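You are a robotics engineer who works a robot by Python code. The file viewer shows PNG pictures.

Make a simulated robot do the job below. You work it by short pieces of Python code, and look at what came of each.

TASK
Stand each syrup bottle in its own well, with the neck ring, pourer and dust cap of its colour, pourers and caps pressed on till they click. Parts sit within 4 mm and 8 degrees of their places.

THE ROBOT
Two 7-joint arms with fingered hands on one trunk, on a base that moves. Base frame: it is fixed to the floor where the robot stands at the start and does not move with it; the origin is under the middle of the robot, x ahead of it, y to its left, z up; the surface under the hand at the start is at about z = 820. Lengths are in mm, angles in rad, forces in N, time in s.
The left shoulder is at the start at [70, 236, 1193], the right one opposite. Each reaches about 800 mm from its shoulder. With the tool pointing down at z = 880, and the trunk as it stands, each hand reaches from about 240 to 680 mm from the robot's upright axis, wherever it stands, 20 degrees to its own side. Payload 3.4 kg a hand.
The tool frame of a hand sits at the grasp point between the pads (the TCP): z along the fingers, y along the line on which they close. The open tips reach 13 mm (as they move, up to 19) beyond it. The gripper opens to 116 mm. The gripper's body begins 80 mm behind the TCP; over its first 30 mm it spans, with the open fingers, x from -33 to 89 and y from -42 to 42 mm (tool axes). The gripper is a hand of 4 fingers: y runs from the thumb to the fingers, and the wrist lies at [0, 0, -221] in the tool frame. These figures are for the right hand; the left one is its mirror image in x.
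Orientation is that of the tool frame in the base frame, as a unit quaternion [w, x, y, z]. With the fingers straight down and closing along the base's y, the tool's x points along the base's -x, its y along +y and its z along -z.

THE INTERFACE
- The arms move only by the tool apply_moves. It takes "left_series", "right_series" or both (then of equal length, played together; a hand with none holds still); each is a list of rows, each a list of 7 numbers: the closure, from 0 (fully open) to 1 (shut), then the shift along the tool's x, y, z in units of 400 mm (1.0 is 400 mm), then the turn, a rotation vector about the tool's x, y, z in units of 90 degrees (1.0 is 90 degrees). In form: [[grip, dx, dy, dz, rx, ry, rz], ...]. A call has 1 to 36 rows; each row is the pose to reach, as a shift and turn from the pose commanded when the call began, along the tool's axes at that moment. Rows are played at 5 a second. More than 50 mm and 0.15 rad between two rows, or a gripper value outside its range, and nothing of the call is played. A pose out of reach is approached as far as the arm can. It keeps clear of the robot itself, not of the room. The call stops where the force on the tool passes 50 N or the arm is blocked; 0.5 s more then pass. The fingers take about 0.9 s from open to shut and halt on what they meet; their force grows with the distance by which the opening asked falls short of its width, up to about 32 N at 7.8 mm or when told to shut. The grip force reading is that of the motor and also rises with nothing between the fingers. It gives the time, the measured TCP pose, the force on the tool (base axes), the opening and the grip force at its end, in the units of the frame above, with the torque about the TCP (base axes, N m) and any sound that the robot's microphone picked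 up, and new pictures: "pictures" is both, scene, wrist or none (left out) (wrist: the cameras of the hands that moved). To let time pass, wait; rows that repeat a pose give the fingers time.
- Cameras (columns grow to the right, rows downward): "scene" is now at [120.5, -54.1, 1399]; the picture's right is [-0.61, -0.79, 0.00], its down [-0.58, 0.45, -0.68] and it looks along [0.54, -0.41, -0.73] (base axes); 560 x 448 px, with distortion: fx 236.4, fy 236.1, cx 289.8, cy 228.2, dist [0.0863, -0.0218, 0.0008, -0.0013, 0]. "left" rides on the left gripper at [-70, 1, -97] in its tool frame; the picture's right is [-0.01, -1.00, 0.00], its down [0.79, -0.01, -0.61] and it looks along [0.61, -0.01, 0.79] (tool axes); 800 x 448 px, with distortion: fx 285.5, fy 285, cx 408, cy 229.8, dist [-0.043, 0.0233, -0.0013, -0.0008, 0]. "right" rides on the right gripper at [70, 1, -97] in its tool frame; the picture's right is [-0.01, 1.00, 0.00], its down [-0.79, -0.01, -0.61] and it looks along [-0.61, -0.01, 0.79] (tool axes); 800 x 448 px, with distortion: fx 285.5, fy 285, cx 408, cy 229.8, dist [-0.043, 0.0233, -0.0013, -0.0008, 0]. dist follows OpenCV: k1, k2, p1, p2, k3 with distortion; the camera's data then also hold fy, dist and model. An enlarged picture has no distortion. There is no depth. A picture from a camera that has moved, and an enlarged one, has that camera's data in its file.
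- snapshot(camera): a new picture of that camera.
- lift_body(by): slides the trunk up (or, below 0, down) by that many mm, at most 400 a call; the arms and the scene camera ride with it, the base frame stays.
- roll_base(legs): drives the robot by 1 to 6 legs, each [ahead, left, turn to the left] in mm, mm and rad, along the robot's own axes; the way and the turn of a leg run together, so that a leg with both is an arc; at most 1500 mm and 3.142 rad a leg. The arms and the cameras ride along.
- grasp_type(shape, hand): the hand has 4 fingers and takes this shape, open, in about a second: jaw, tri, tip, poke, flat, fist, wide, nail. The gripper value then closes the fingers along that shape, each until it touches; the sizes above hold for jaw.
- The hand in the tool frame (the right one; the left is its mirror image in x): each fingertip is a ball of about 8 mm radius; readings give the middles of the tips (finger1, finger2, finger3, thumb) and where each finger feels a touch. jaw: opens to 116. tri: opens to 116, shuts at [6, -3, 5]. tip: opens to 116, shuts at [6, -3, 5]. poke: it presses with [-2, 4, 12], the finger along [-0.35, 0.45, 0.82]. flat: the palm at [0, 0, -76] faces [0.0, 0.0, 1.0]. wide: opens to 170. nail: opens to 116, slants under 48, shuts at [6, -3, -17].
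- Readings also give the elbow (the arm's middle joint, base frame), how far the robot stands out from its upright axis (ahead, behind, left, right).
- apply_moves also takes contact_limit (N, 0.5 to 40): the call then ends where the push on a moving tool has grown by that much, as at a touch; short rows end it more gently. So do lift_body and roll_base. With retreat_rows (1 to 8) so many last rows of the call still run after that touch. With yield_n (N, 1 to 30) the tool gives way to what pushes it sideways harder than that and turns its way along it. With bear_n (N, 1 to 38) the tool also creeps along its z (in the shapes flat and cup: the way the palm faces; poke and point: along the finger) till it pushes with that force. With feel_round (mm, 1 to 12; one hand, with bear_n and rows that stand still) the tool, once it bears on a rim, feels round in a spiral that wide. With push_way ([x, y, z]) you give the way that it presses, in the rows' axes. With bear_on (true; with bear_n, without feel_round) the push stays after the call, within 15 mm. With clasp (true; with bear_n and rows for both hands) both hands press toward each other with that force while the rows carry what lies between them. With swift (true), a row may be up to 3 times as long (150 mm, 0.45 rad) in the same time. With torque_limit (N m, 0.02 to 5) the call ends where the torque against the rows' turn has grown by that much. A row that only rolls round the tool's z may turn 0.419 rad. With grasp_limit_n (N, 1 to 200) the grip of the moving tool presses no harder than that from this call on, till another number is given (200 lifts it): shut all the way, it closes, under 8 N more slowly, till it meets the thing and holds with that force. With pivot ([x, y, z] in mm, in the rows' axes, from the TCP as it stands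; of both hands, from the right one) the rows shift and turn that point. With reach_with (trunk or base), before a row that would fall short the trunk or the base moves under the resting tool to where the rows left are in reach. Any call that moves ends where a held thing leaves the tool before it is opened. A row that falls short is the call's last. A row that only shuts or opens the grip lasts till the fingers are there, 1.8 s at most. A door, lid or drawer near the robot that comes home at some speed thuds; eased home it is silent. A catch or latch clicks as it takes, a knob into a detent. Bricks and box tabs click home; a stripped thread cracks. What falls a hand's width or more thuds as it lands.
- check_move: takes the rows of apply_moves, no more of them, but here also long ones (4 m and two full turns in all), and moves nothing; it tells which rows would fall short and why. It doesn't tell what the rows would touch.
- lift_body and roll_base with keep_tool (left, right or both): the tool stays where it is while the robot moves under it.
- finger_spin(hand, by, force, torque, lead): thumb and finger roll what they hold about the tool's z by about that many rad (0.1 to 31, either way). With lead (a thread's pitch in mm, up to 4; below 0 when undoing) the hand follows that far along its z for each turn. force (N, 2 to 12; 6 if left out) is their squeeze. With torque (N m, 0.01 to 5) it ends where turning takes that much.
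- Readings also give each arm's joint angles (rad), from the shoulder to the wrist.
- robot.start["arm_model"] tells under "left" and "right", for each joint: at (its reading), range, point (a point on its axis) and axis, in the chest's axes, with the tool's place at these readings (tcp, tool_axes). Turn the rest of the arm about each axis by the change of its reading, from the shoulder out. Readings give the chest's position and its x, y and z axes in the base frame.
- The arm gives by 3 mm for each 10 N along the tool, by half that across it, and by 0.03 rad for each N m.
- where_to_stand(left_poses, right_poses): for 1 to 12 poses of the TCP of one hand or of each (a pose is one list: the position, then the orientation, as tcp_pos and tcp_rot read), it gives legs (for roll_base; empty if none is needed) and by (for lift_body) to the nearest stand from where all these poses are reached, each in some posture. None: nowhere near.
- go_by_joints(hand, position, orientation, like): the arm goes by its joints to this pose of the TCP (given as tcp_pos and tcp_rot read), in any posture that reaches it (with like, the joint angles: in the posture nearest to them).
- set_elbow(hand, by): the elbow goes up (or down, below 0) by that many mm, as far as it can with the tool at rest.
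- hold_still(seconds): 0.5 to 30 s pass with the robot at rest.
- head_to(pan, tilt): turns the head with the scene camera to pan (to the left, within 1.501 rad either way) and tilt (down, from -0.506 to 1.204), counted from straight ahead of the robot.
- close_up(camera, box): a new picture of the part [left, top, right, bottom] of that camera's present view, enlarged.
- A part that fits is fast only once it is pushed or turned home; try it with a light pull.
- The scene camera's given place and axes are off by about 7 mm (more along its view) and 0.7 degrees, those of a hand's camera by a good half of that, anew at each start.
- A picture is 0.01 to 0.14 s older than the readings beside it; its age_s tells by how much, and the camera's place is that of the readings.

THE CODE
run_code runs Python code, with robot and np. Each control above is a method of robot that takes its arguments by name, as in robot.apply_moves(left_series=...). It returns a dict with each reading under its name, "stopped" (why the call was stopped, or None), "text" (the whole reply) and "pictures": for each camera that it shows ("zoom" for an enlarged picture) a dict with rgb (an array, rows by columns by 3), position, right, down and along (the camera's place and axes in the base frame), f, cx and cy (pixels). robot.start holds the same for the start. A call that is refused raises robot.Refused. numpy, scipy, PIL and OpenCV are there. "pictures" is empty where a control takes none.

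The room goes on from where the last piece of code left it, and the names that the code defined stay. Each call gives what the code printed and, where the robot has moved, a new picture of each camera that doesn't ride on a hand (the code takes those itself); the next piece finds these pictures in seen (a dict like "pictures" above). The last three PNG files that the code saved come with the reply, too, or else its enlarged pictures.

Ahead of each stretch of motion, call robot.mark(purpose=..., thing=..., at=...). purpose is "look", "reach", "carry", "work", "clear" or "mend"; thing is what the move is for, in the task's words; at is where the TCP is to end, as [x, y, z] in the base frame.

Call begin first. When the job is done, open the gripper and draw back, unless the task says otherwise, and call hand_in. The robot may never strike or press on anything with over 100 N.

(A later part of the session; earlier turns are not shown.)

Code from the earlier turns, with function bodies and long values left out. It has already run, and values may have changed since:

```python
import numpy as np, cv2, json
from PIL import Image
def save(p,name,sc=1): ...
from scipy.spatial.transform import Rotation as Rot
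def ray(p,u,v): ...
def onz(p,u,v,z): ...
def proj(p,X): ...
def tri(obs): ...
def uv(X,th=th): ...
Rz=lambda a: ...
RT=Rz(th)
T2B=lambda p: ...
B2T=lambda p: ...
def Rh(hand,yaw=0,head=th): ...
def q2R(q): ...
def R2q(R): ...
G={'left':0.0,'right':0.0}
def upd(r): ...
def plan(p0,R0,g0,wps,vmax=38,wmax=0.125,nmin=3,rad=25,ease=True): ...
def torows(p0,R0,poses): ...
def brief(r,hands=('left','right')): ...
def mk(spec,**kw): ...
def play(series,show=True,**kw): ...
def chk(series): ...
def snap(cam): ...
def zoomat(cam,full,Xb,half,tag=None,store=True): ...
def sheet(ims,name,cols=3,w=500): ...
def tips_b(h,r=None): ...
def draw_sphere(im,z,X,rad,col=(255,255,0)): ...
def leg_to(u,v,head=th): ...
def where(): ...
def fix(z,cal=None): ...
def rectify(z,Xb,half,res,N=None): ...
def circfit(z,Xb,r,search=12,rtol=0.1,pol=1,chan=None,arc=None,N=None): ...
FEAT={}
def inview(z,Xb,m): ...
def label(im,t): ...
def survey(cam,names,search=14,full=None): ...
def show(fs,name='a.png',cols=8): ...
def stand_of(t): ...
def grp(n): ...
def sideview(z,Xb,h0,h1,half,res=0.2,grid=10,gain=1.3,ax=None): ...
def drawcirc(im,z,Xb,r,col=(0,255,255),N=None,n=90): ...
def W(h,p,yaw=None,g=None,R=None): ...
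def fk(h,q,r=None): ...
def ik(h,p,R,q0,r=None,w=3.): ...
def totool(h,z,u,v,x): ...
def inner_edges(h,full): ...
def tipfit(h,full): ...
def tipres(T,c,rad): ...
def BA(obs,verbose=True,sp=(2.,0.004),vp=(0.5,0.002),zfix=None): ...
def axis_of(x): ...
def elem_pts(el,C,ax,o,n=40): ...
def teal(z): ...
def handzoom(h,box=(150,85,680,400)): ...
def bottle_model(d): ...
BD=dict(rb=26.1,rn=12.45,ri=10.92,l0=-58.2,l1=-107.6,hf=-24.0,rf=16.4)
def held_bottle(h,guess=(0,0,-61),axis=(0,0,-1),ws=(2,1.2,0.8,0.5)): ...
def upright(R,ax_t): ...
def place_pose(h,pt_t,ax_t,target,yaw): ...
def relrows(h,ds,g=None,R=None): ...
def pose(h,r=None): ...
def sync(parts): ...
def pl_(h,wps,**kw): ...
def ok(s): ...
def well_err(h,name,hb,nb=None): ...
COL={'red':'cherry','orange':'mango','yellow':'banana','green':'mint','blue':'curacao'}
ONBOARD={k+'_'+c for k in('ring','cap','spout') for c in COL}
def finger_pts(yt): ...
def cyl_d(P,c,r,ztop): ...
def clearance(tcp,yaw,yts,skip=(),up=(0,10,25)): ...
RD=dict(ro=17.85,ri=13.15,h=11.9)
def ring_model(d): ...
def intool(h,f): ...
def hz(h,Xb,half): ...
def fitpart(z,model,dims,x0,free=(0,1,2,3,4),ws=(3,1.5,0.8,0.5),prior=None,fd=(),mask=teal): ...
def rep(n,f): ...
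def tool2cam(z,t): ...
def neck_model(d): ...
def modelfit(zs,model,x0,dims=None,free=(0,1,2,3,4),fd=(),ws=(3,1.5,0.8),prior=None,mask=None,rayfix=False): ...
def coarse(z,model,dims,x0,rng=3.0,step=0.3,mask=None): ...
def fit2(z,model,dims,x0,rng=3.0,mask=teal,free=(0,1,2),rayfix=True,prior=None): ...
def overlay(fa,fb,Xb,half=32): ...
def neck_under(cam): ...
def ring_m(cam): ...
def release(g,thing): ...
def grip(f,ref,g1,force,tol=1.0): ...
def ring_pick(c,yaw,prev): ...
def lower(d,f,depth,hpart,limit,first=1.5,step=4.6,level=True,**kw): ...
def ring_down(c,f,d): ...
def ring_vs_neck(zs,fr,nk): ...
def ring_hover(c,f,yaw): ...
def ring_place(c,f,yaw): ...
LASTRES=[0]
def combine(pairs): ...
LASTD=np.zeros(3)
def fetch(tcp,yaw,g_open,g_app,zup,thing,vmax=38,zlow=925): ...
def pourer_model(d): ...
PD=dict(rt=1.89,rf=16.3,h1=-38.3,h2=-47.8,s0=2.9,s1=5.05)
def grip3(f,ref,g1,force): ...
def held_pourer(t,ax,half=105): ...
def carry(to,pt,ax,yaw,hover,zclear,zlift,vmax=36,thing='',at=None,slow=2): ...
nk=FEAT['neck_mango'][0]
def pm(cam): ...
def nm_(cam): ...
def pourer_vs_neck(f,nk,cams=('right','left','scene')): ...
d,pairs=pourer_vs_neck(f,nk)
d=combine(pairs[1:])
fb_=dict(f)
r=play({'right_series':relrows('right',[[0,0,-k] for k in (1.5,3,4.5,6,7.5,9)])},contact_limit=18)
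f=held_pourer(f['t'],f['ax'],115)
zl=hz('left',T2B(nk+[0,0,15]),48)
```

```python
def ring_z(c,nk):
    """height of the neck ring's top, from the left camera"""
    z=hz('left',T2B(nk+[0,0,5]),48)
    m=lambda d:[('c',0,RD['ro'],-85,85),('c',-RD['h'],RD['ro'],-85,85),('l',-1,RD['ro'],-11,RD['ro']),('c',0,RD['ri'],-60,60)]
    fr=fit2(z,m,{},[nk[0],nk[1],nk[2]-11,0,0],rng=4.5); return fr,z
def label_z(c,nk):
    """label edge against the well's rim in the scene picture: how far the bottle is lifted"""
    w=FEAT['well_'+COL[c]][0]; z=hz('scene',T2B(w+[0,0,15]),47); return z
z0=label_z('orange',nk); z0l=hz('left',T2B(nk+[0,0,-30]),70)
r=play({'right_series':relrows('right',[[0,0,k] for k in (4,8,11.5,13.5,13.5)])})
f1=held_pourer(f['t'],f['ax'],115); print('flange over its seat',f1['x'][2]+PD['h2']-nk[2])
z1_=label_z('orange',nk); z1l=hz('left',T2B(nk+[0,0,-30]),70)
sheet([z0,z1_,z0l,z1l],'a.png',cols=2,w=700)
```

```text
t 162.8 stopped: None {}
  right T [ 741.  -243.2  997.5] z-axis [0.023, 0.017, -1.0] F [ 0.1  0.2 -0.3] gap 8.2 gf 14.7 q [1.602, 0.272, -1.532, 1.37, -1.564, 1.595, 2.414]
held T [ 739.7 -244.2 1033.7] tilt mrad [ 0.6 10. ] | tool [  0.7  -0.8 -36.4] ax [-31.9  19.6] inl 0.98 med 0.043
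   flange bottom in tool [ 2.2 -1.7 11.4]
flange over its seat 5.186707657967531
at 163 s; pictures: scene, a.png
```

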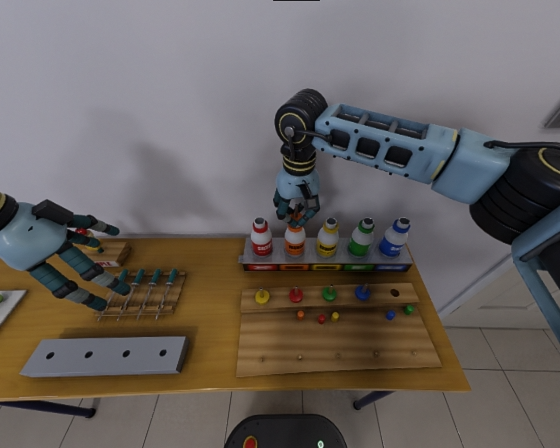

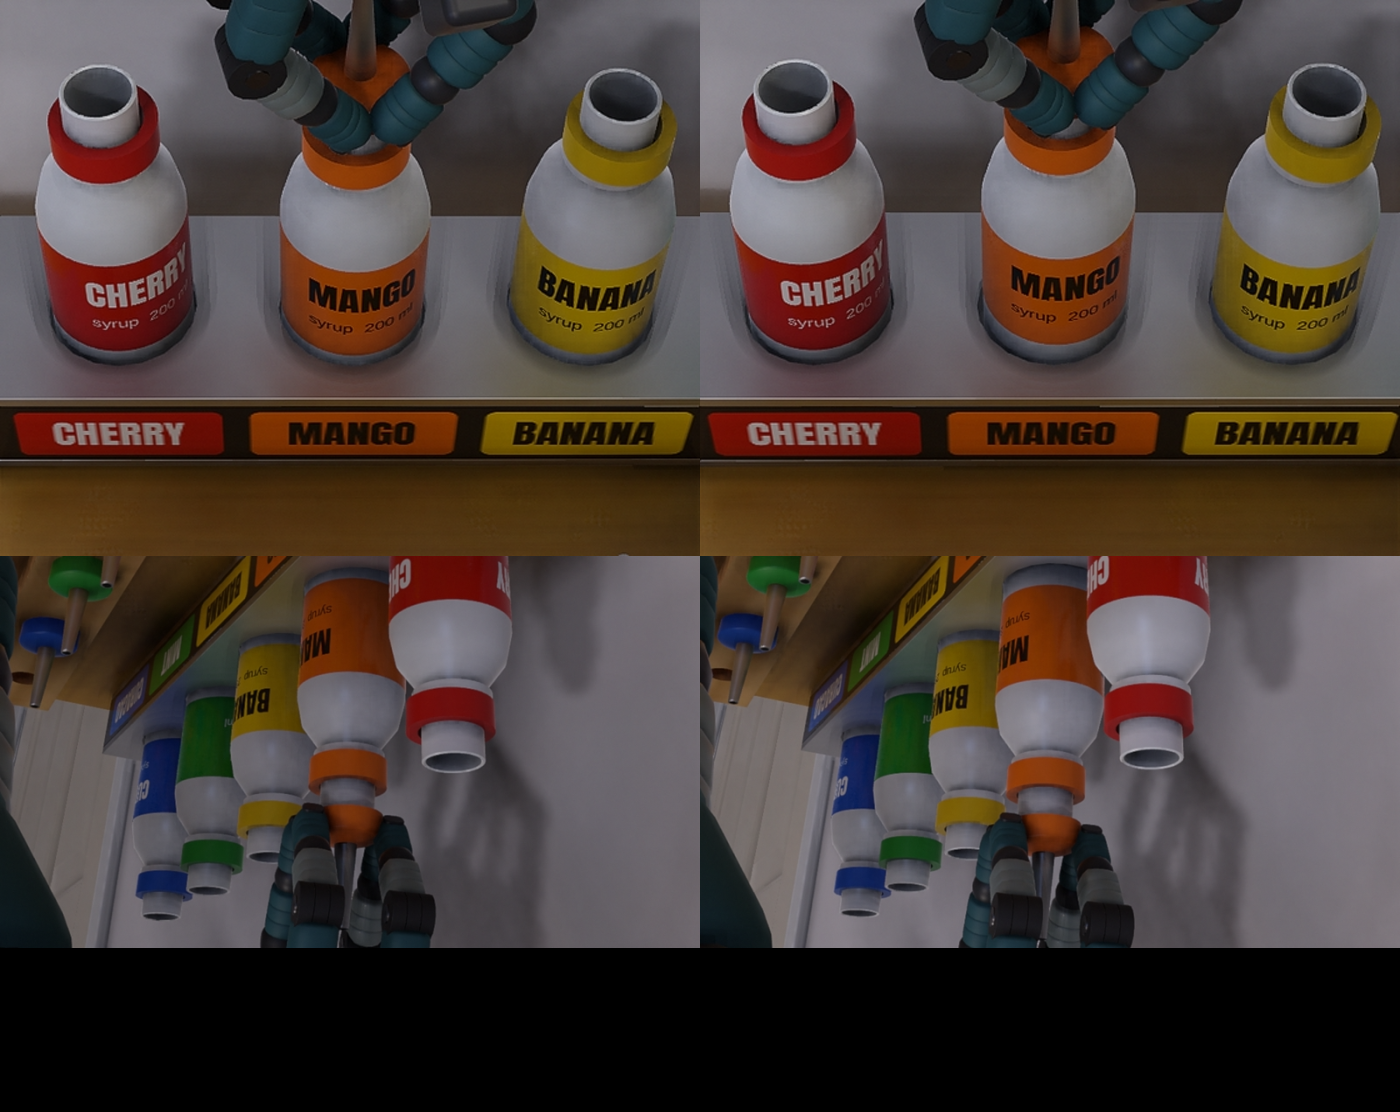

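```python
def setdown(k):
    return play({'right_series':relrows('right',[[0,0,-k*0.55],[0,0,-k]])})
def pourer_pick(c,yaw,prev,zup=1050):
    release(0.685,prev); g=FEAT['spout_'+c][0]
    r=fetch([g[0],g[1],862.6],yaw,0.685,0.70,zup,c+' pourer',zlow=938)
    if r is None or r['stopped']: return None
    z=hz('right',T2B(g-[0,0,27]),105); f=fit2(z,pourer_model,PD,[*g,0,0],rng=3.6,rayfix=False); rep('pourer',f); ims=[f['ims'][0]]
    ref=np.array([1.4,-0.3,-35.0])
    if f['inl']>0.85 and np.linalg.norm(f['t']-ref)<4.5:
        e=((f['t']-ref)/400).tolist()
        r=play({'right_series':[[0.76,*e,0,0,0],[1,*e,0,0,0]]},grasp_limit_n=15); G['right']=1.0
        if r['right_finger_force']<12: r=play({'right_series':[[1,0,0,0,0,0,0]]},grasp_limit_n=15)
        print('  tips',r['right_fingertips'],'touch',r.get('right_touch'))
        f=held_pourer(np.array([2,-0.3,-36.3]),np.array([0,0,-1.])); ims.append(f['ims'][0]); ONBOARD.discard('spout_'+c)
    sheet(ims,'a.png',cols=2,w=700); return f
setdown(5.6)
f=pourer_pick('red',np.radians(13),'orange pourer')
```

```text
t 163.6 stopped: None {}
  right T [ 741.5 -243.2  992.8] z-axis [0.023, 0.017, -1.0] F [-0.  -0.4 -0.5] gap 8.2 gf 15.3 q [1.595, 0.271, -1.538, 1.37, -1.571, 1.588, 2.417]
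t 165.0 stopped: None {}
  right T [ 741.6 -243.3  992.8] z-axis [0.023, 0.017, -1.0] F [ 0.4  0.5 -0.3] gap 37.2 gf 0.1 q [1.595, 0.271, -1.538, 1.37, -1.571, 1.587, 2.417]
t 168.0 stopped: None {}
  right T [ 615.5 -246.6  862.6] z-axis [0.003, -0.001, -1.0] F [ 0.7  0.1 -0.3] gap 35.6 gf 0.2 q [1.386, 0.407, -1.721, 1.847, -1.805, 1.405, 2.808]
pourer T [ 615.  -246.5  897.7] tilt mrad [0. 0.] | tool [  0.9  -0.3 -34. ] ax [-4.3 -2.5] inl 0.99 med 0.031
t 169.9 stopped: None {}
  right T [ 616.  -245.8  862. ] z-axis [0.005, -0.002, -1.0] F [ 0.4  0.4 -0.7] gap 5.7 gf 15.2 q [1.384, 0.407, -1.723, 1.847, -1.808, 1.403, 2.808]
  tips [[19.0, 9.2, 3.9], [-18.8, 7.7, 3.2], [-19.6, -8.0, 2.9], [20.1, -6.1, 2.4]] touch [[14.6, 6.6, 6.6], [-14.1, 6.7, 4.8], [-14.0, -5.7, 4.2], [15.3, -3.8, 3.2]]
held T [ 614.5 -245.2  897.5] tilt mrad [ 4.9 13.2] | tool [  1.8   0.4 -36.2] ax [-13.6   9.1] inl 0.97 med 0.027
   flange bottom in tool [ 2.5 -0.  11.6]
at 170 s; pictures: scene, a.png
```

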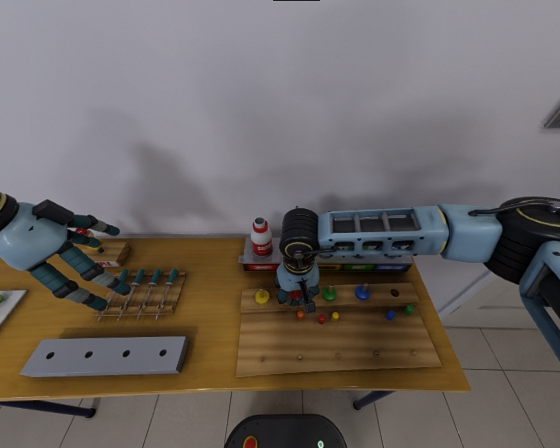

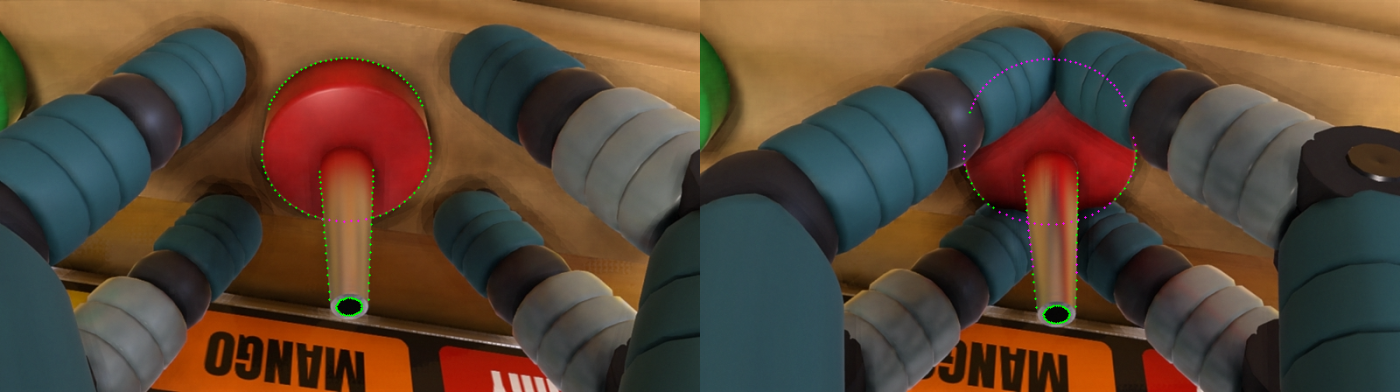

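```python
def pourer_hover(c,f,yaw):
    nk=FEAT['neck_'+COL[c]][0]
    r=carry(nk,f['t']+PD['h2']*f['ax'],f['ax'],yaw,28,1036,925,thing=c+' pourer',at=[nk[0],nk[1],992])
    if r is None or r['stopped']: return None
    print('  touch',r.get('right_touch')); f=held_pourer(f['t'],f['ax'],115)
    print('  by the right camera and the stored neck',f['x'][:3]+PD['h2']*np.r_[f['x'][3:],1]-nk)
    d,pairs=pourer_vs_neck(f,nk,cams=('left','scene')); return f,d
def pourer_press(c,f,d):
    nk=FEAT['neck_'+COL[c]][0]; p,R=pose('right'); e=-d[:2]; Rn=None
    if np.linalg.norm(f['x'][3:])>0.012:
        Rn=upright(R,R.T@axis_of(f['x'])); e=e+B2T((R-Rn)@(f['t']+PD['h2']*f['ax']))[:2]
    ks=list(np.linspace(2.5,d[2]-1,6))+[d[2]+k for k in(1.5,3.5,5.5,7.5,9)]
    robot.mark(purpose='work',thing=c+' pourer',at=T2B([nk[0],nk[1],992]).tolist())
    r=play({'right_series':relrows('right',[[e[0],e[1],-k] for k in ks],R=Rn)},contact_limit=19)
    f=held_pourer(f['t'],f['ax'],115); print('flange over mouth',round(f['x'][2]+PD['h2']-nk[2],1)); return f,r
def pull(c,nk,r,up=3.5):
    """unload, then a light pull: the bottle must come along"""
    z0=hz('scene',T2B([nk[0],nk[1],900]),47); F=r['right_force'][2]; k=F*0.58+up
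    r=play({'right_series':relrows('right',[[0,0,k*s] for s in (0.35,0.7,1,1)])})
    z1=hz('scene',T2B([nk[0],nk[1],900]),47); w=FEAT['well_'+COL[c]][0]; out=[]
    for z in(z0,z1):
        fw=fit2(z,lambda d:[('c',0,27.3,-70,70)],{},[*w,0,0],rng=1.5,mask=None)
        fl=fit2(z,lambda d:[('c',BD['l0'],BD['rb'],-70,70),('c',BD['l1'],BD['rb'],-70,70),('l',-62,BD['rb'],-105,BD['rb'])],{},[nk[0],nk[1],nk[2]+(0 if z is z0 else up),0,0],rng=4,mask=None)
        a=fl['x'][:3]-fw['x'][:3]; rd=fl['rdir']; out.append((a-rd*(a[0]/rd[0]))[2])
    print('bottle rose by %.1f mm'%(out[1]-out[0])); sheet([z0,z1],'b.png',cols=2,w=600); return out[1]-out[0]
f,d=pourer_hover('red',f,0.25)
```

```text
t 173.0 stopped: None {}
  right T [ 746.1 -159.7 1020.7] z-axis [0.008, 0.012, -1.0] F [-1.7  0.4 -0.2] gap 4.8 gf 15.2 q [1.655, -0.056, -1.517, 1.0, -1.529, 1.641, 2.379]
  touch [[15.1, 5.7, 5.6], [-15.2, 4.4, 4.8], [-15.6, -6.0, 4.4], [16.6, -3.6, 3.6]]
held T [ 745.6 -161.4 1055.7] tilt mrad [13.5 22.4] | tool [  0.7   0.3 -35.1] ax [-29.3  28.2] inl 0.99 med 0.040
   flange bottom in tool [ 2.1 -1.1 12.6]
  by the right camera and the stored neck [ 2.3 -2.5 27.2]
    left part-target [ 3.5 -1.8 27.3] resid [-0.01, -0.0, -0.02] n 136 89 inl 0.88 0.79
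    scene part-target [ 3.  -2.2 27.9] resid [0.03, 0.01, 0.03] n 66 82 inl 0.77 0.72
   combined [3.65, -2.07, 27.18] sd [0.28, 0.27, 0.24]
at 173 s; pictures: scene, a.png
```

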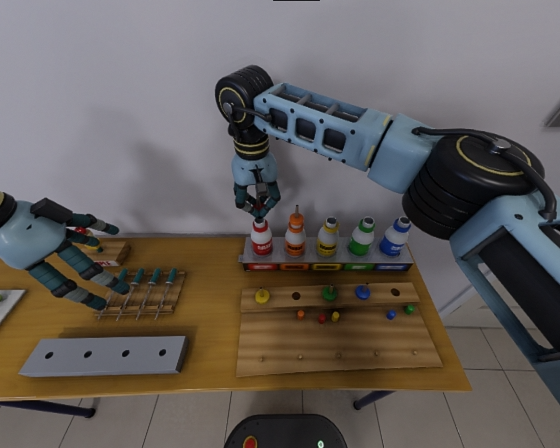

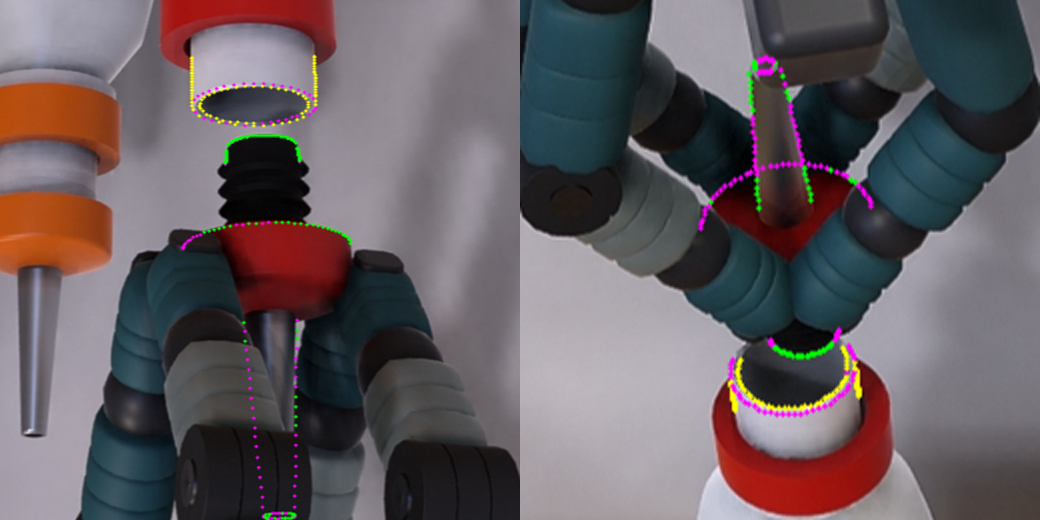

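```python
f,r=pourer_press('red',f,d)
if 'snap' in str(r.get('heard')): rise=pull('red',FEAT['neck_cherry'][0],r)
```

```text
t 175.9 stopped: stopped in row 11 (right hand): the force on the tool changed by as much as was asked; the commanded pose now lies on the row's line, as far along as the tool got {'heard': 'snap'}
  right T [ 742.4 -159.2  993.9] z-axis [0.019, 0.041, -0.999] F [-0.3 -0.6  2.5] gap 5.2 gf 14.6 q [1.606, -0.021, -1.536, 1.07, -1.555, 1.569, 2.41]
held T [ 742.4 -160.1 1027.5] tilt mrad [13.   8.2] | tool [ -0.3   0.5 -35.1] ax [-43.7  39.9] inl 0.99 med 0.044
   flange bottom in tool [ 1.8 -1.5 12.6]
flange over mouth -1.0
t 177.0 stopped: None {}
  right T [ 743.8 -159.4  998.3] z-axis [0.021, 0.042, -0.999] F [-0.4  0.6 -0.2] gap 5.2 gf 15.2 q [1.613, -0.019, -1.534, 1.072, -1.553, 1.574, 2.41]
bottle rose by 4.2 mm
at 177 s; pictures: scene, b.png
```

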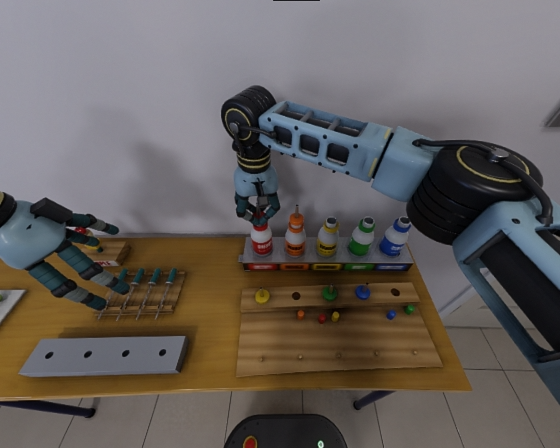

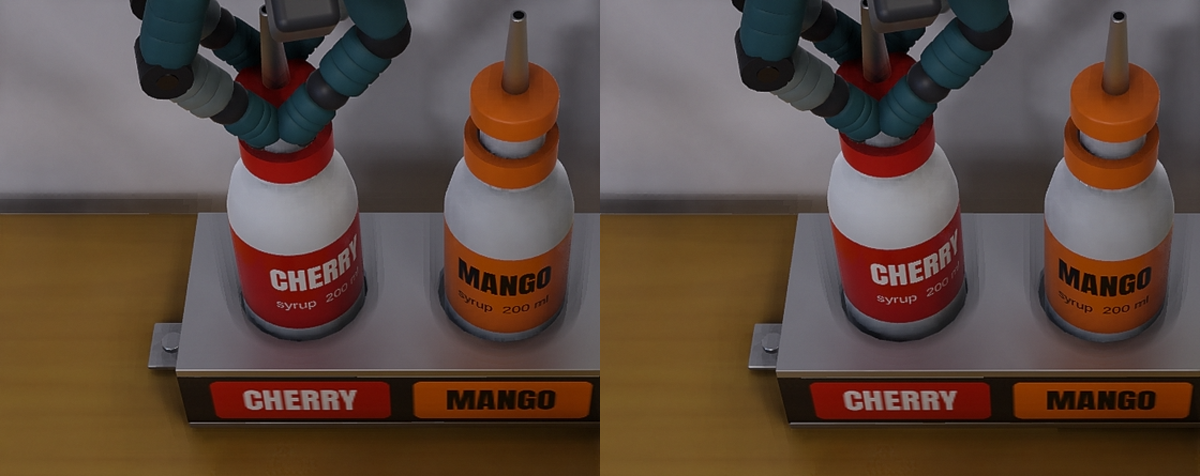

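```python
setdown(rise+0.5)
f=pourer_pick('yellow',np.radians(17),'red pourer')
```

```text
t 177.6 stopped: None {}
  right T [ 742.6 -158.3  993.4] z-axis [0.021, 0.042, -0.999] F [-0.2 -1.1  1.2] gap 5.2 gf 14.9 q [1.606, -0.019, -1.538, 1.075, -1.557, 1.567, 2.414]
t 179.1 stopped: None {}
  right T [ 743.4 -157.8  993.1] z-axis [0.021, 0.037, -0.999] F [ 0.5 -0.2 -0.6] gap 27.6 gf 0.0 q [1.606, -0.023, -1.539, 1.072, -1.557, 1.569, 2.414]
t 182.7 stopped: None {}
  right T [ 610.6 -164.6  862.9] z-axis [0.001, -0.002, -1.0] F [ 0.2  0.5 -0.1] gap 35.3 gf 0.1 q [1.414, 0.12, -1.742, 1.625, -1.742, 1.393, 2.805]
pourer T [ 611.9 -167.2  896.4] tilt mrad [0. 0.] | tool [ -0.3  -1.2 -34.3] ax [-1.2 -1.7] inl 1.00 med 0.028
t 184.6 stopped: None {}
  right T [ 612.7 -167.3  862.6] z-axis [0.003, -0.001, -1.0] F [ 0.1  1.4 -0.5] gap 10.2 gf 15.2 q [1.414, 0.122, -1.742, 1.621, -1.742, 1.391, 2.798]
  tips [[17.9, 8.9, 2.5], [-19.1, 7.8, 2.3], [-18.7, -9.1, 2.4], [18.5, -7.6, 2.0]] touch [[13.4, 7.5, 3.1], [-14.3, 7.1, 4.7], [-14.8, -5.6, 3.8], [15.2, -6.0, 5.7]]
held T [ 611.3 -168.   898.5] tilt mrad [-3.1 -1.8] | tool [  2.3   0.  -36.2] ax [ 2.3 -3.2] inl 0.97 med 0.029
   flange bottom in tool [ 2.2  0.2 11.6]
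at 185 s; pictures: scene, a.png
```

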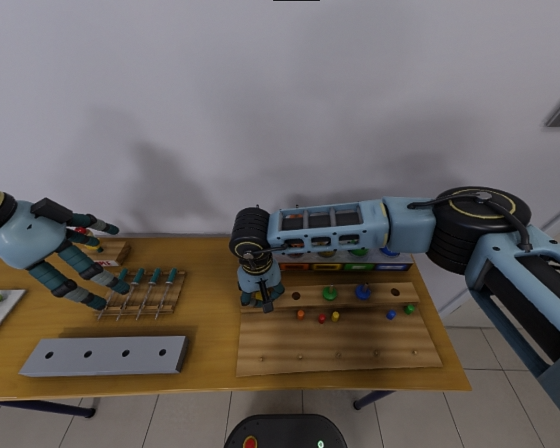

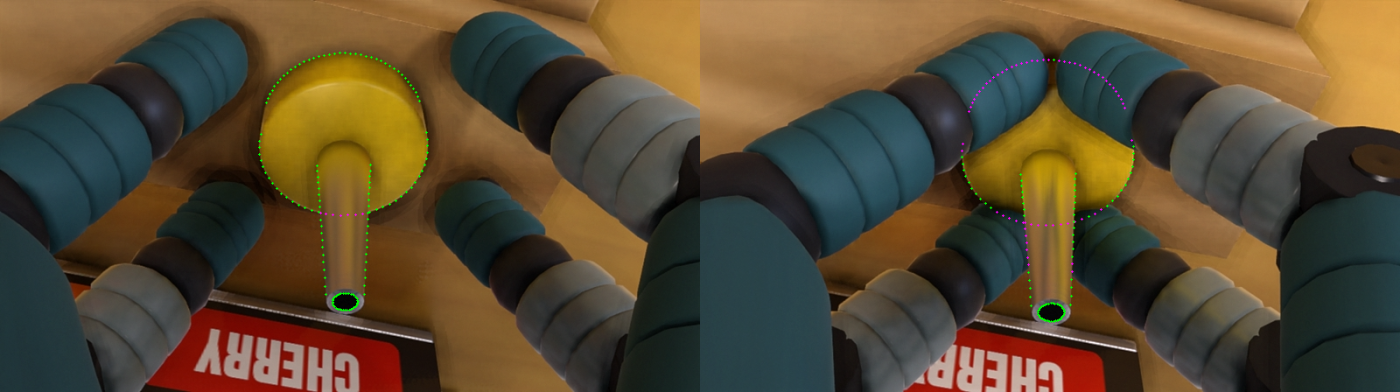

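```python
BIAS=np.array([2.0,0,0])
def pourer_hover(c,f,yaw):
    nk=FEAT['neck_'+COL[c]][0]
    r=carry(nk-BIAS,f['t']+PD['h2']*f['ax'],f['ax'],yaw,28,1036,925,thing=c+' pourer',at=[nk[0],nk[1],992])
    if r is None or r['stopped']: return None
    print('  touch',r.get('right_touch')); f=held_pourer(f['t'],f['ax'],115)
    d0=f['x'][:3]+PD['h2']*np.r_[f['x'][3:],1]-nk; print('  by the right camera and the stored neck',d0)
    d,pairs=pourer_vs_neck(f,nk,cams=('left','scene')); return f,d,d0
def pourer_place(c,f,yaw):
    out=pourer_hover(c,f,yaw)
    if out is None: return None,None
    f,d,d0=out
    if np.linalg.norm(d-d0)<2.5 and max(LASTRES)<0.4 and np.linalg.norm(d[:2])<5 and d[2]>24:
        f,r=pourer_press(c,f,d)
        if 'snap' in str(r.get('heard')): return f,pull(c,FEAT['neck_'+COL[c]][0],r)
        print('NO SNAP'); return f,None
    print('NOT LOWERED'); return f,None
f,rise=pourer_place('yellow',f,0.2)
```

```text
t 187.8 stopped: None {}
  right T [ 741.7 -327.4 1020.5] z-axis [-0.01, -0.006, -1.0] F [0.1 0.1 0.3] gap 9.0 gf 14.9 q [1.644, 0.497, -1.513, 1.487, -1.513, 1.677, 2.354]
  touch [[15.5, 7.1, 3.5], [-13.4, 5.1, 6.8], [-14.1, -7.7, 3.7], [15.0, -5.9, 6.1]]
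held T [ 741.1 -329.8 1054.7] tilt mrad [20.5 12.2] | tool [  1.1  -0.5 -34.4] ax [-13.9   1.1] inl 0.99 med 0.059
   flange bottom in tool [ 1.7 -0.5 13.4]
  by the right camera and the stored neck [-0.1 -1.5 26.2]
    left part-target [ 0.1 -1.5 26.5] resid [0.34, 0.08, 0.3] n 129 84 inl 0.77 0.75
    scene part-target [-0.7 -0.4 25.3] resid [-0.57, -0.03, -0.56] n 95 76 inl 0.80 0.64
   combined [-0.81, -0.19, 26.53] sd [0.31, 0.33, 0.27]
NOT LOWERED
at 188 s; pictures: scene, a.png
```

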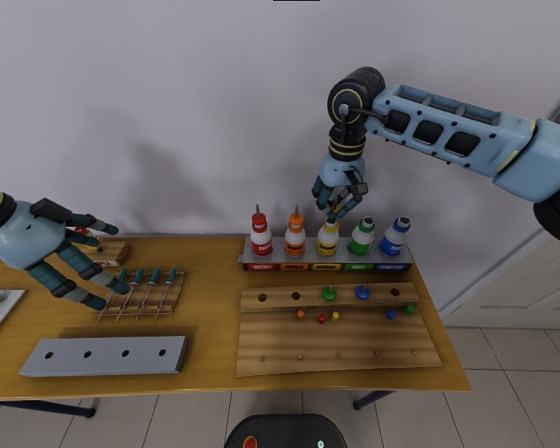

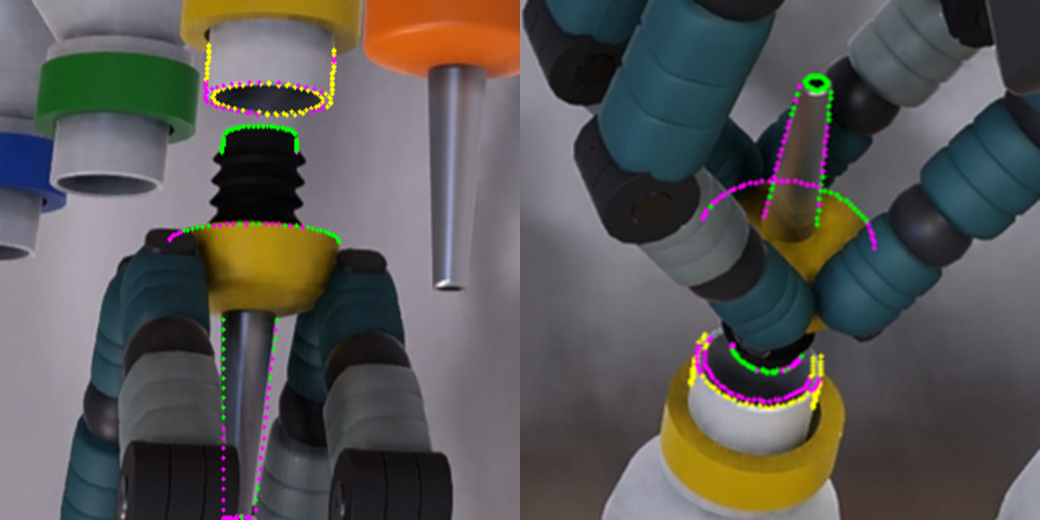

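```python
d=np.array([-0.2,-1.0,26.4])
f,r=pourer_press('yellow',f,d)
if 'snap' in str(r.get('heard')): rise=pull('yellow',FEAT['neck_banana'][0],r)
```

```text
t 190.8 stopped: stopped in row 11 (right hand): the force on the tool changed by as much as was asked; the commanded pose now lies on the row's line, as far along as the tool got {'heard': 'snap'}
  right T [ 742.1 -325.1  993.6] z-axis [0.016, 0.009, -1.0] F [-0.8  0.1  4.5] gap 9.9 gf 15.2 q [1.597, 0.517, -1.531, 1.518, -1.56, 1.607, 2.363]
held T [ 741.6 -329.5 1029.3] tilt mrad [15.8  8.5] | tool [  0.8  -0.4 -35.7] ax [-36.6  10.6] inl 0.99 med 0.031
   flange bottom in tool [ 2.6 -0.9 12.1]
flange over mouth 0.8
t 191.9 stopped: None {}
  right T [ 741.7 -326.9  997.9] z-axis [0.018, 0.008, -1.0] F [-0.  -0.1 -0.4] gap 9.8 gf 15.2 q [1.604, 0.518, -1.527, 1.524, -1.557, 1.613, 2.367]
bottle rose by 5.0 mm
at 192 s; pictures: scene, b.png
```

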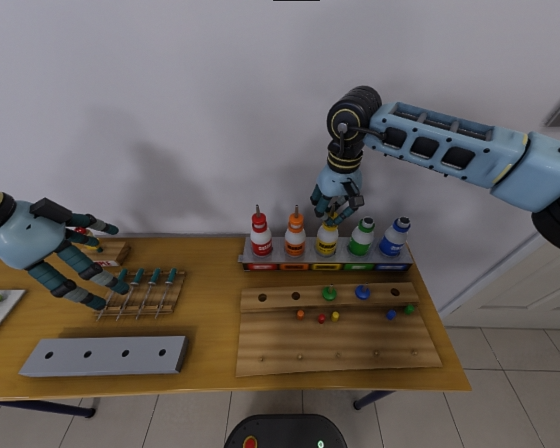

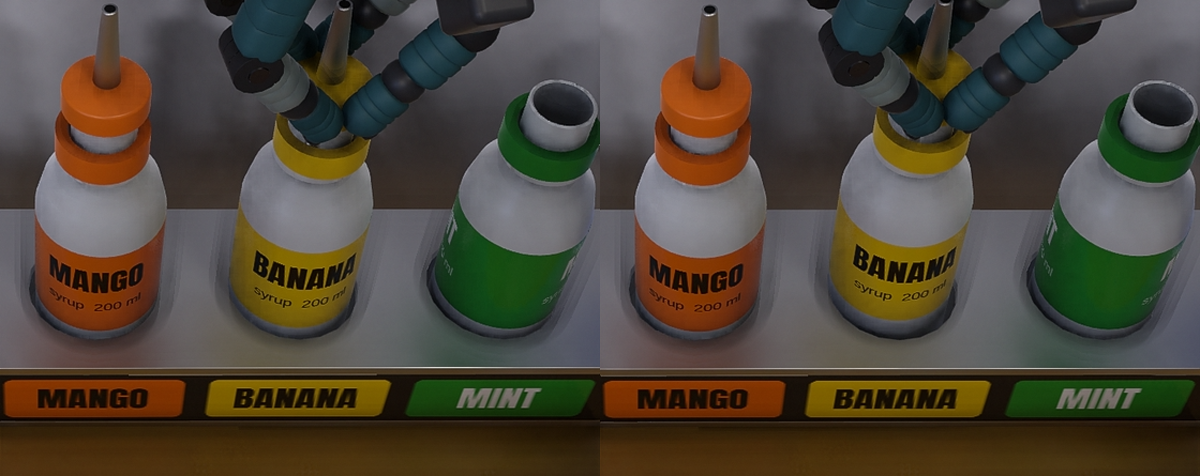

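```python
def nm_(cam):
    if cam=='right': return lambda d:[('c',0,10.9,-70,70),('l',-1,BD['rn'],-9,BD['rn'])]
    if cam=='left': return lambda d:[('l',-1.5,BD['rn'],-10,BD['rn']),('c',0,10.9,0,351),('c',0,BD['rn'],0,351)]
    return lambda d:[('l',-1.5,BD['rn'],-10,BD['rn']),('c',0,10.9,-110,110)]
setdown(rise+0.3)
f=pourer_pick('green',np.radians(8),'yellow pourer')
```

```text
t 192.5 stopped: None {}
  right T [ 742.5 -326.5  994.6] z-axis [0.018, 0.008, -1.0] F [ 0.3 -0.8  1.2] gap 9.8 gf 15.7 q [1.597, 0.518, -1.531, 1.524, -1.562, 1.606, 2.367]
t 193.8 stopped: None {}
  right T [ 741.4 -326.4  994. ] z-axis [0.02, 0.008, -1.0] F [-0.5  0.  -0.8] gap 36.2 gf 0.0 q [1.597, 0.52, -1.531, 1.525, -1.564, 1.604, 2.367]
t 196.8 stopped: None {}
  right T [ 616.1 -327.1  862.1] z-axis [-0.002, -0.001, -1.0] F [-0.6  0.1  0.4] gap 34.2 gf 0.1 q [1.368, 0.691, -1.705, 2.002, -1.827, 1.4, 2.766]
pourer T [ 617.4 -326.5  896.9] tilt mrad [0. 0.] | tool [ -0.9   0.5 -35.2] ax [ 0.7 -2.1] inl 1.00 med 0.029
t 198.5 stopped: None {}
  right T [ 619.7 -325.5  861.6] z-axis [0.003, -0.001, -1.0] F [1.  1.4 2.4] gap 15.0 gf 15.0 q [1.368, 0.684, -1.703, 1.993, -1.827, 1.4, 2.765]
  tips [[19.1, 8.0, 1.8], [-19.5, 6.2, 1.4], [-18.9, -7.0, 1.2], [18.7, -9.8, 2.0]] touch [[14.2, 5.9, 3.6], [-14.8, 3.9, 5.3], [-15.1, -6.3, 5.2], [15.0, -8.5, 3.0]]
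held T [ 623.7 -325.8  894.6] tilt mrad [-49.    1.1] | tool [ -4.7  -1.3 -31.9] ax [46.1  5.9] inl 0.92 med 0.088
   flange bottom in tool [-6.9 -1.6 15.8]
at 199 s; pictures: scene, a.png
```

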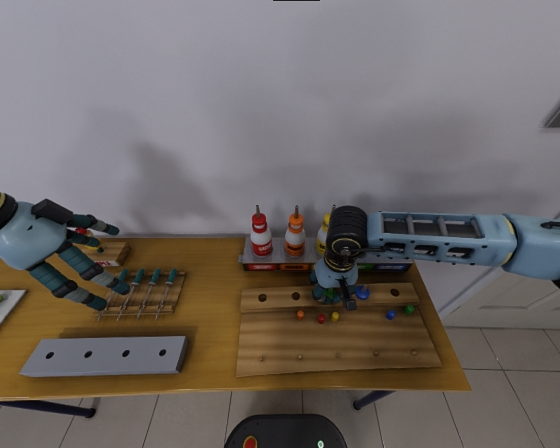

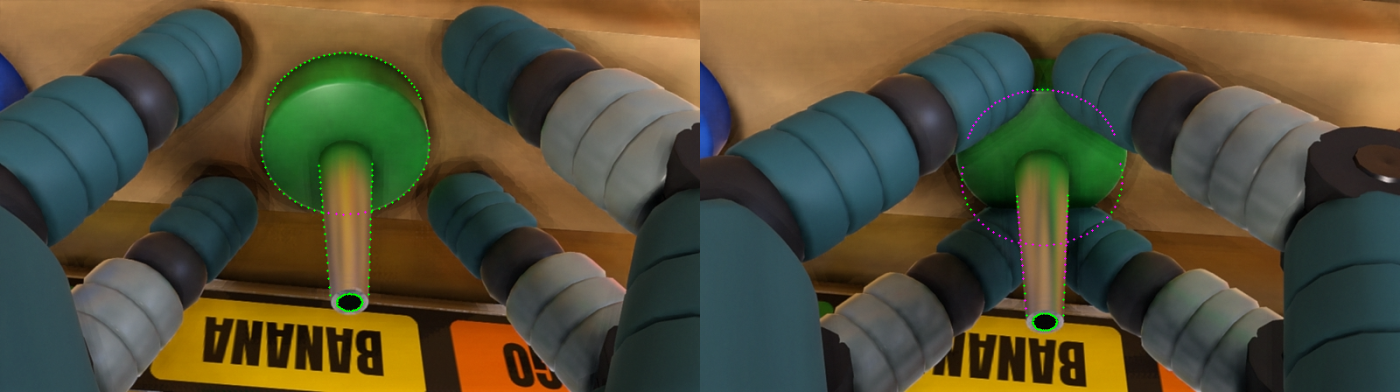

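```python
def held_pourer(t,ax,half=105):
    p,R=pose('right'); z=hz('right',p+R@[0,0,-6],half); best=None
    for dz in (0,-1.5,1.5):
        for da in (0,-0.03,0.03):
            ax2=np.array(ax)+[da,0,0]; t2=np.array(t)+[47.8*da*0.8,0,dz]; a=RT.T@R@ax2
            x=coarse(z,pourer_model,PD,[*B2T(tool2cam(z,t2)),a[0]/a[2],a[1]/a[2]],1.8,mask=teal)
            f=fitpart(z,pourer_model,PD,x,ws=(1.2,0.8,0.5)); fb=f['t']+PD['h2']*f['ax']; sc=f['n']-60*f['med']/0.05*0.3-3*abs(fb[0]-2.1)
            if best is None or sc>best[0]: best=(sc,f)
    f=best[1]; rep('held',f); print('   flange bottom in tool',f['t']+PD['h2']*f['ax'],'n',f['n']); return f
f=held_pourer(np.array([2,-0.8,-37.3]),np.array([0,0,-1.])); Image.fromarray(f['ims'][0]).resize((1200,672)).save('a.png')
```

```text
held T [ 619.5 -326.4  898.3] tilt mrad [64.  18.9] | tool [ -0.4  -1.3 -35.6] ax [-68.    7.4] inl 0.99 med 0.033
   flange bottom in tool [ 2.8 -1.6 12.1] n 85
at 199 s; pictures: a.png
```

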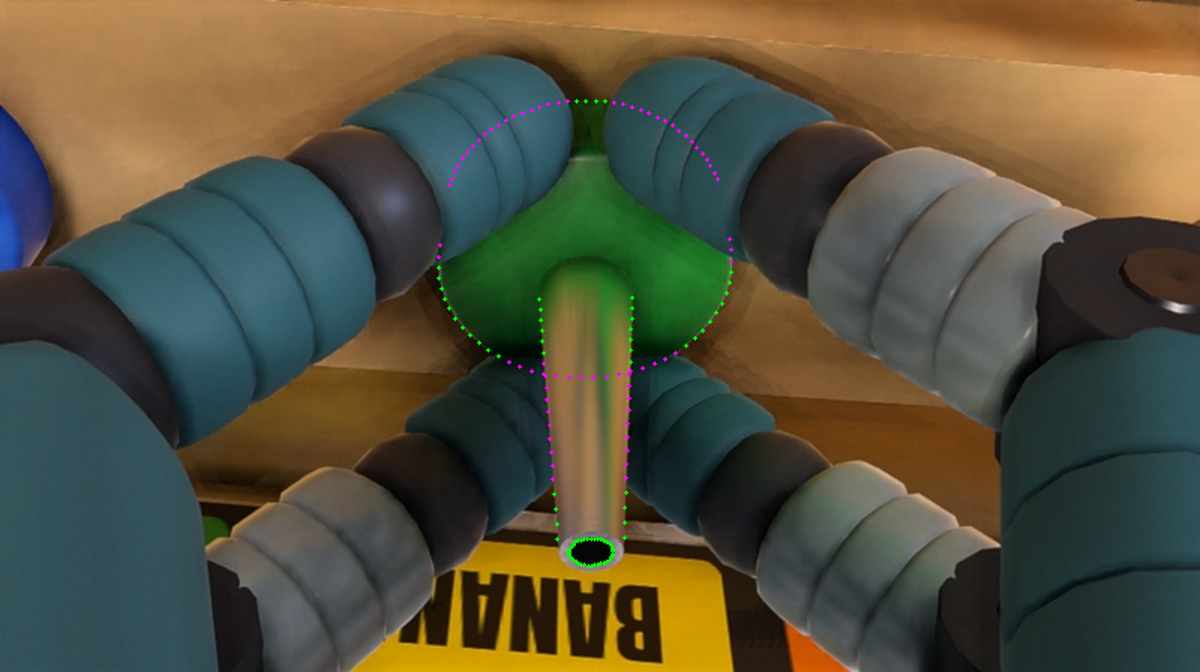

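```python
f,rise=pourer_place('green',f,0.1)
```

```text
t 201.7 stopped: None {}
  right T [ 740.3 -413.9 1019.4] z-axis [0.057, 0.014, -0.998] F [ 0.9  1.2 -0.6] gap 11.9 gf 15.3 q [1.614, 0.78, -1.484, 1.656, -1.567, 1.635, 2.344]
  touch [[14.4, 7.3, 7.9], [-15.9, 3.5, 7.7], [-15.7, -6.2, 8.9], [15.0, -8.2, 7.0]]
held T [ 745.4 -415.5 1052.9] tilt mrad [104.4  11.3] | tool [ -5.   -1.1 -32.5] ax [-164.8    8.5] inl 0.99 med 0.035
   flange bottom in tool [ 2.9 -1.6 14.6] n 86
  by the right camera and the stored neck [ 0.4 -0.4 24.4]
    left part-target [ 0.7 -0.2 23.7] resid [-0.0, -0.0, -0.0] n 152 86 inl 0.80 0.74
    scene part-target [ 0.3  0.1 24. ] resid [0.0, 0.0, 0.0] n 86 72 inl 0.81 0.90
   combined [0.62, -0.1, 23.71] sd [0.31, 0.39, 0.3]
NOT LOWERED
at 202 s; pictures: scene, a.png
```

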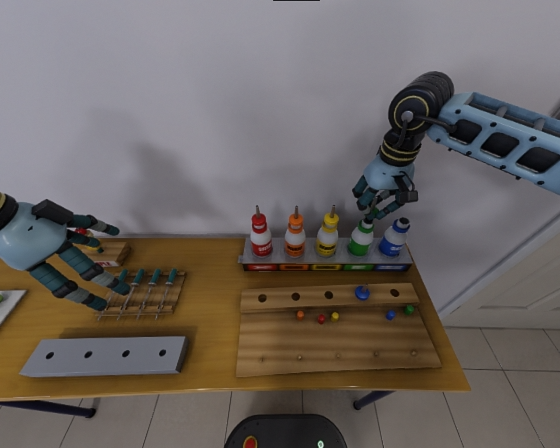

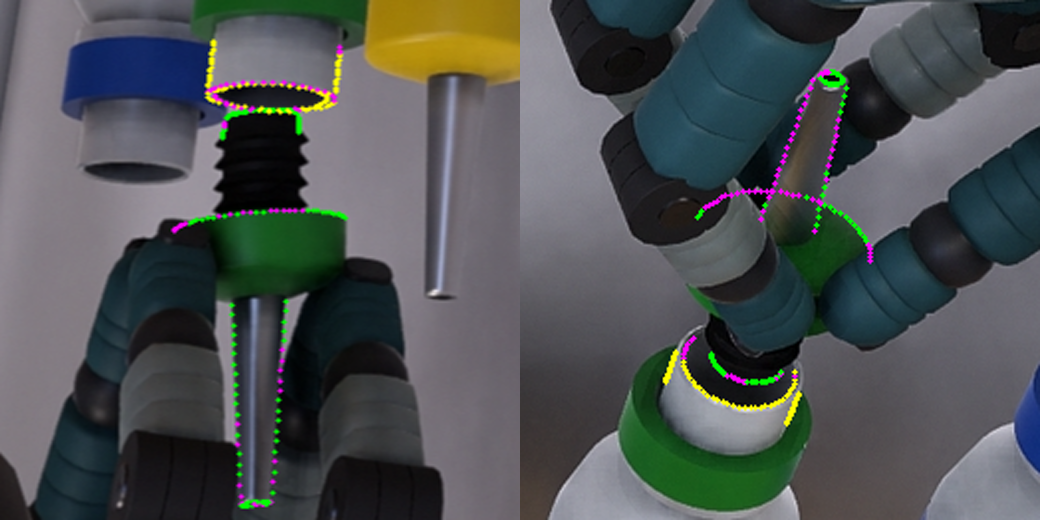

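```python
nk=FEAT['neck_mint'][0]; d=LASTD.copy(); p,R=pose('right'); Rn=upright(R,R.T@axis_of(f['x'])); rv=Rot.from_matrix(Rn@R.T).as_rotvec()*0.7
fb=f['t']+PD['h2']*f['ax']; X0=p+R@fb
ks=[2.5,6.5,11,15.5,19.5,d[2]-1]+[d[2]+k for k in(1.5,3.5,5.5,7.5,9.5,11)]; fr=[0.4,0.8]+[1]*10; ps=[]
for k,s_ in zip(ks,fr):
    Rk=Rot.from_rotvec(rv*s_).as_matrix()@R; ps.append((X0+T2B([-d[0]*s_*0.5,-d[1],-k])-Rk@fb,Rk,1.0))
robot.mark(purpose='work',thing='green pourer',at=T2B([nk[0],nk[1],992]).tolist())
r=play({'right_series':torows(p,R,ps)},contact_limit=19); print(r.get('right_touch'))
f=held_pourer(f['t']+[2,0,-1],f['ax']+[0.04,0,0],115); print('flange over mouth',round(f['x'][2]+PD['h2']-nk[2],1))
zl=hz('left',T2B(nk+[0,0,15]),48)
Image.fromarray(sideview(zl,T2B(nk),-30,50,30,res=0.1,grid=5)[0]).save('a.png')
```

```text
t 204.8 stopped: stopped in row 12 (right hand): the force on the tool changed by as much as was asked; the commanded pose now lies on the row's line, as far along as the tool got {'heard': 'snap'}
  right T [ 741.1 -415.1  995.4] z-axis [0.138, 0.021, -0.99] F [-0.5  0.6  2.1] gap 11.8 gf 14.9 q [1.569, 0.834, -1.499, 1.756, -1.658, 1.538, 2.386]
[[14.3, 6.7, 8.3], [-14.7, 3.4, 7.8], [-15.6, -5.3, 8.8], [14.6, -7.6, 6.5]]
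held T [ 741.2 -416.2 1028.4] tilt mrad [24.1  3.4] | tool [ -5.2  -1.3 -32.2] ax [-164.6    7.7] inl 0.99 med 0.034
   flange bottom in tool [ 2.7 -1.7 14.9] n 84
flange over mouth -0.1
at 205 s; pictures: scene, a.png
```

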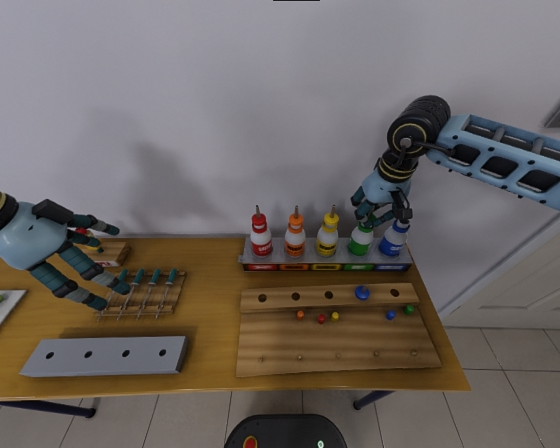

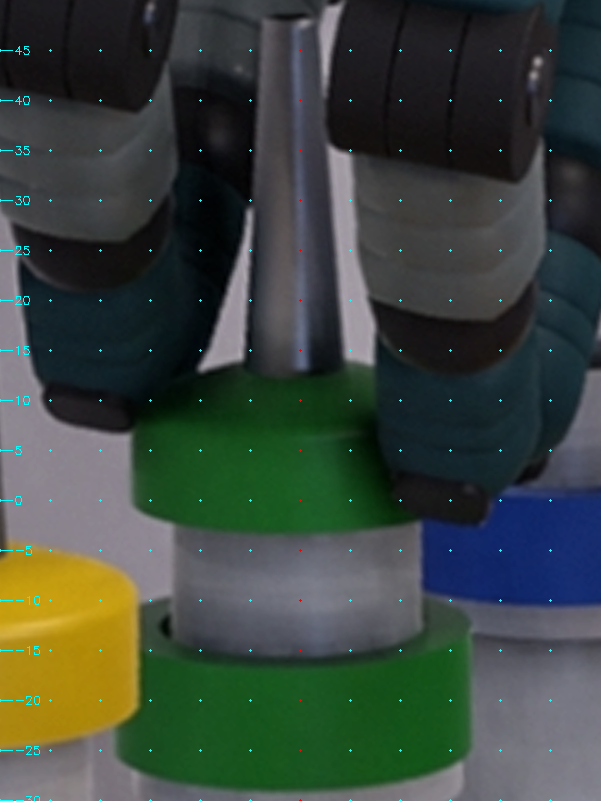

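```python
rise=pull('green',nk,r,up=3)
def pourer_pick(c,yaw,prev,zup=1050):
    release(0.685,prev); g=FEAT['spout_'+c][0]
    r=fetch([g[0]+0.5,g[1],862.6],yaw,0.685,0.70,zup,c+' pourer',zlow=938)
    if r is None or r['stopped']: return None
    z=hz('right',T2B(g-[0,0,27]),105); f=fit2(z,pourer_model,PD,[*g,0,0],rng=3.6,rayfix=False); rep('pourer',f); ims=[f['ims'][0]]
    ref=np.array([1.0,-0.3,-35.2])
    if f['inl']>0.85 and np.linalg.norm(f['t']-ref)<4.5:
        e=((f['t']-ref)/400).tolist()
        r=play({'right_series':[[0.74,*e,0,0,0],[1,*e,0,0,0]]},grasp_limit_n=15); G['right']=1.0
        if r['right_finger_force']<12: r=play({'right_series':[[1,0,0,0,0,0,0]]},grasp_limit_n=15)
        print('  tips',r['right_fingertips'],'touch',r.get('right_touch'))
        f=held_pourer(np.array([2,-0.3,-36.3]),np.array([0,0,-1.])); ims.append(f['ims'][0]); ONBOARD.discard('spout_'+c)
    sheet(ims,'a.png',cols=2,w=700); return f
if rise>1.5:
    setdown(rise+0.3)
    f=pourer_pick('blue',np.radians(3),'green pourer',zup=1052)
```

```text
t 205.7 stopped: None {}
  right T [ 740.9 -413.7  998.1] z-axis [0.137, 0.019, -0.99] F [ 0.1 -0.4 -0.2] gap 11.6 gf 14.7 q [1.573, 0.836, -1.496, 1.759, -1.655, 1.545, 2.389]
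bottle rose by -2.4 mm
at 206 s; pictures: scene, b.png
```

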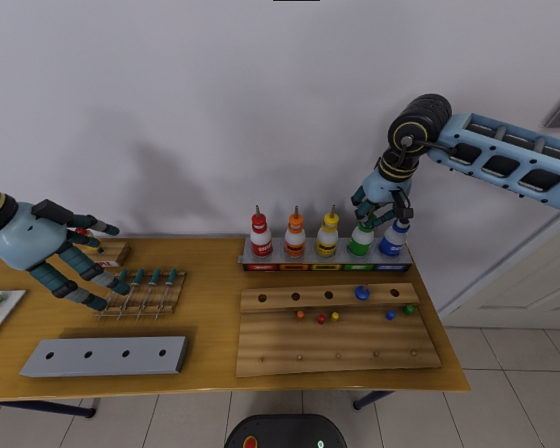

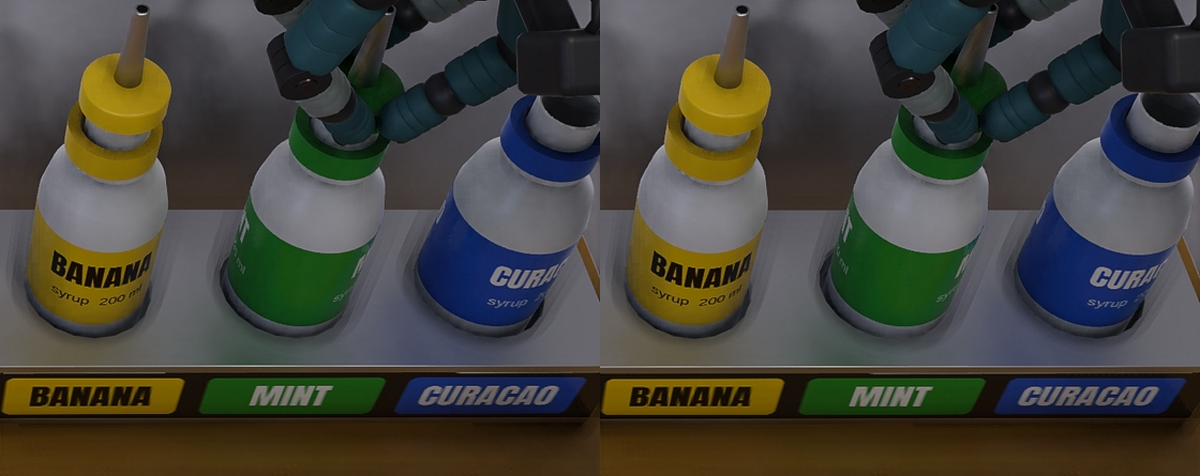

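```python
zl2=hz('left',T2B(nk+[0,0,15]),48)
Image.fromarray(np.hstack([sideview(zl,T2B(nk),-40,50,45,res=0.12,grid=5)[0],sideview(zl2,T2B(nk),-40,50,45,res=0.12,grid=5)[0]])).save('a.png')
f=held_pourer(f['t'],f['ax'],115); print('flange over seat',round(f['x'][2]+PD['h2']-nk[2],1))
```

```text
held T [ 739.8 -415.9 1030.8] tilt mrad [25.6  9.6] | tool [ -5.1  -1.1 -32.2] ax [-163.8   10.8] inl 0.99 med 0.040
   flange bottom in tool [ 2.7 -1.6 15. ] n 85
flange over seat 2.4
at 206 s; pictures: a.png
```

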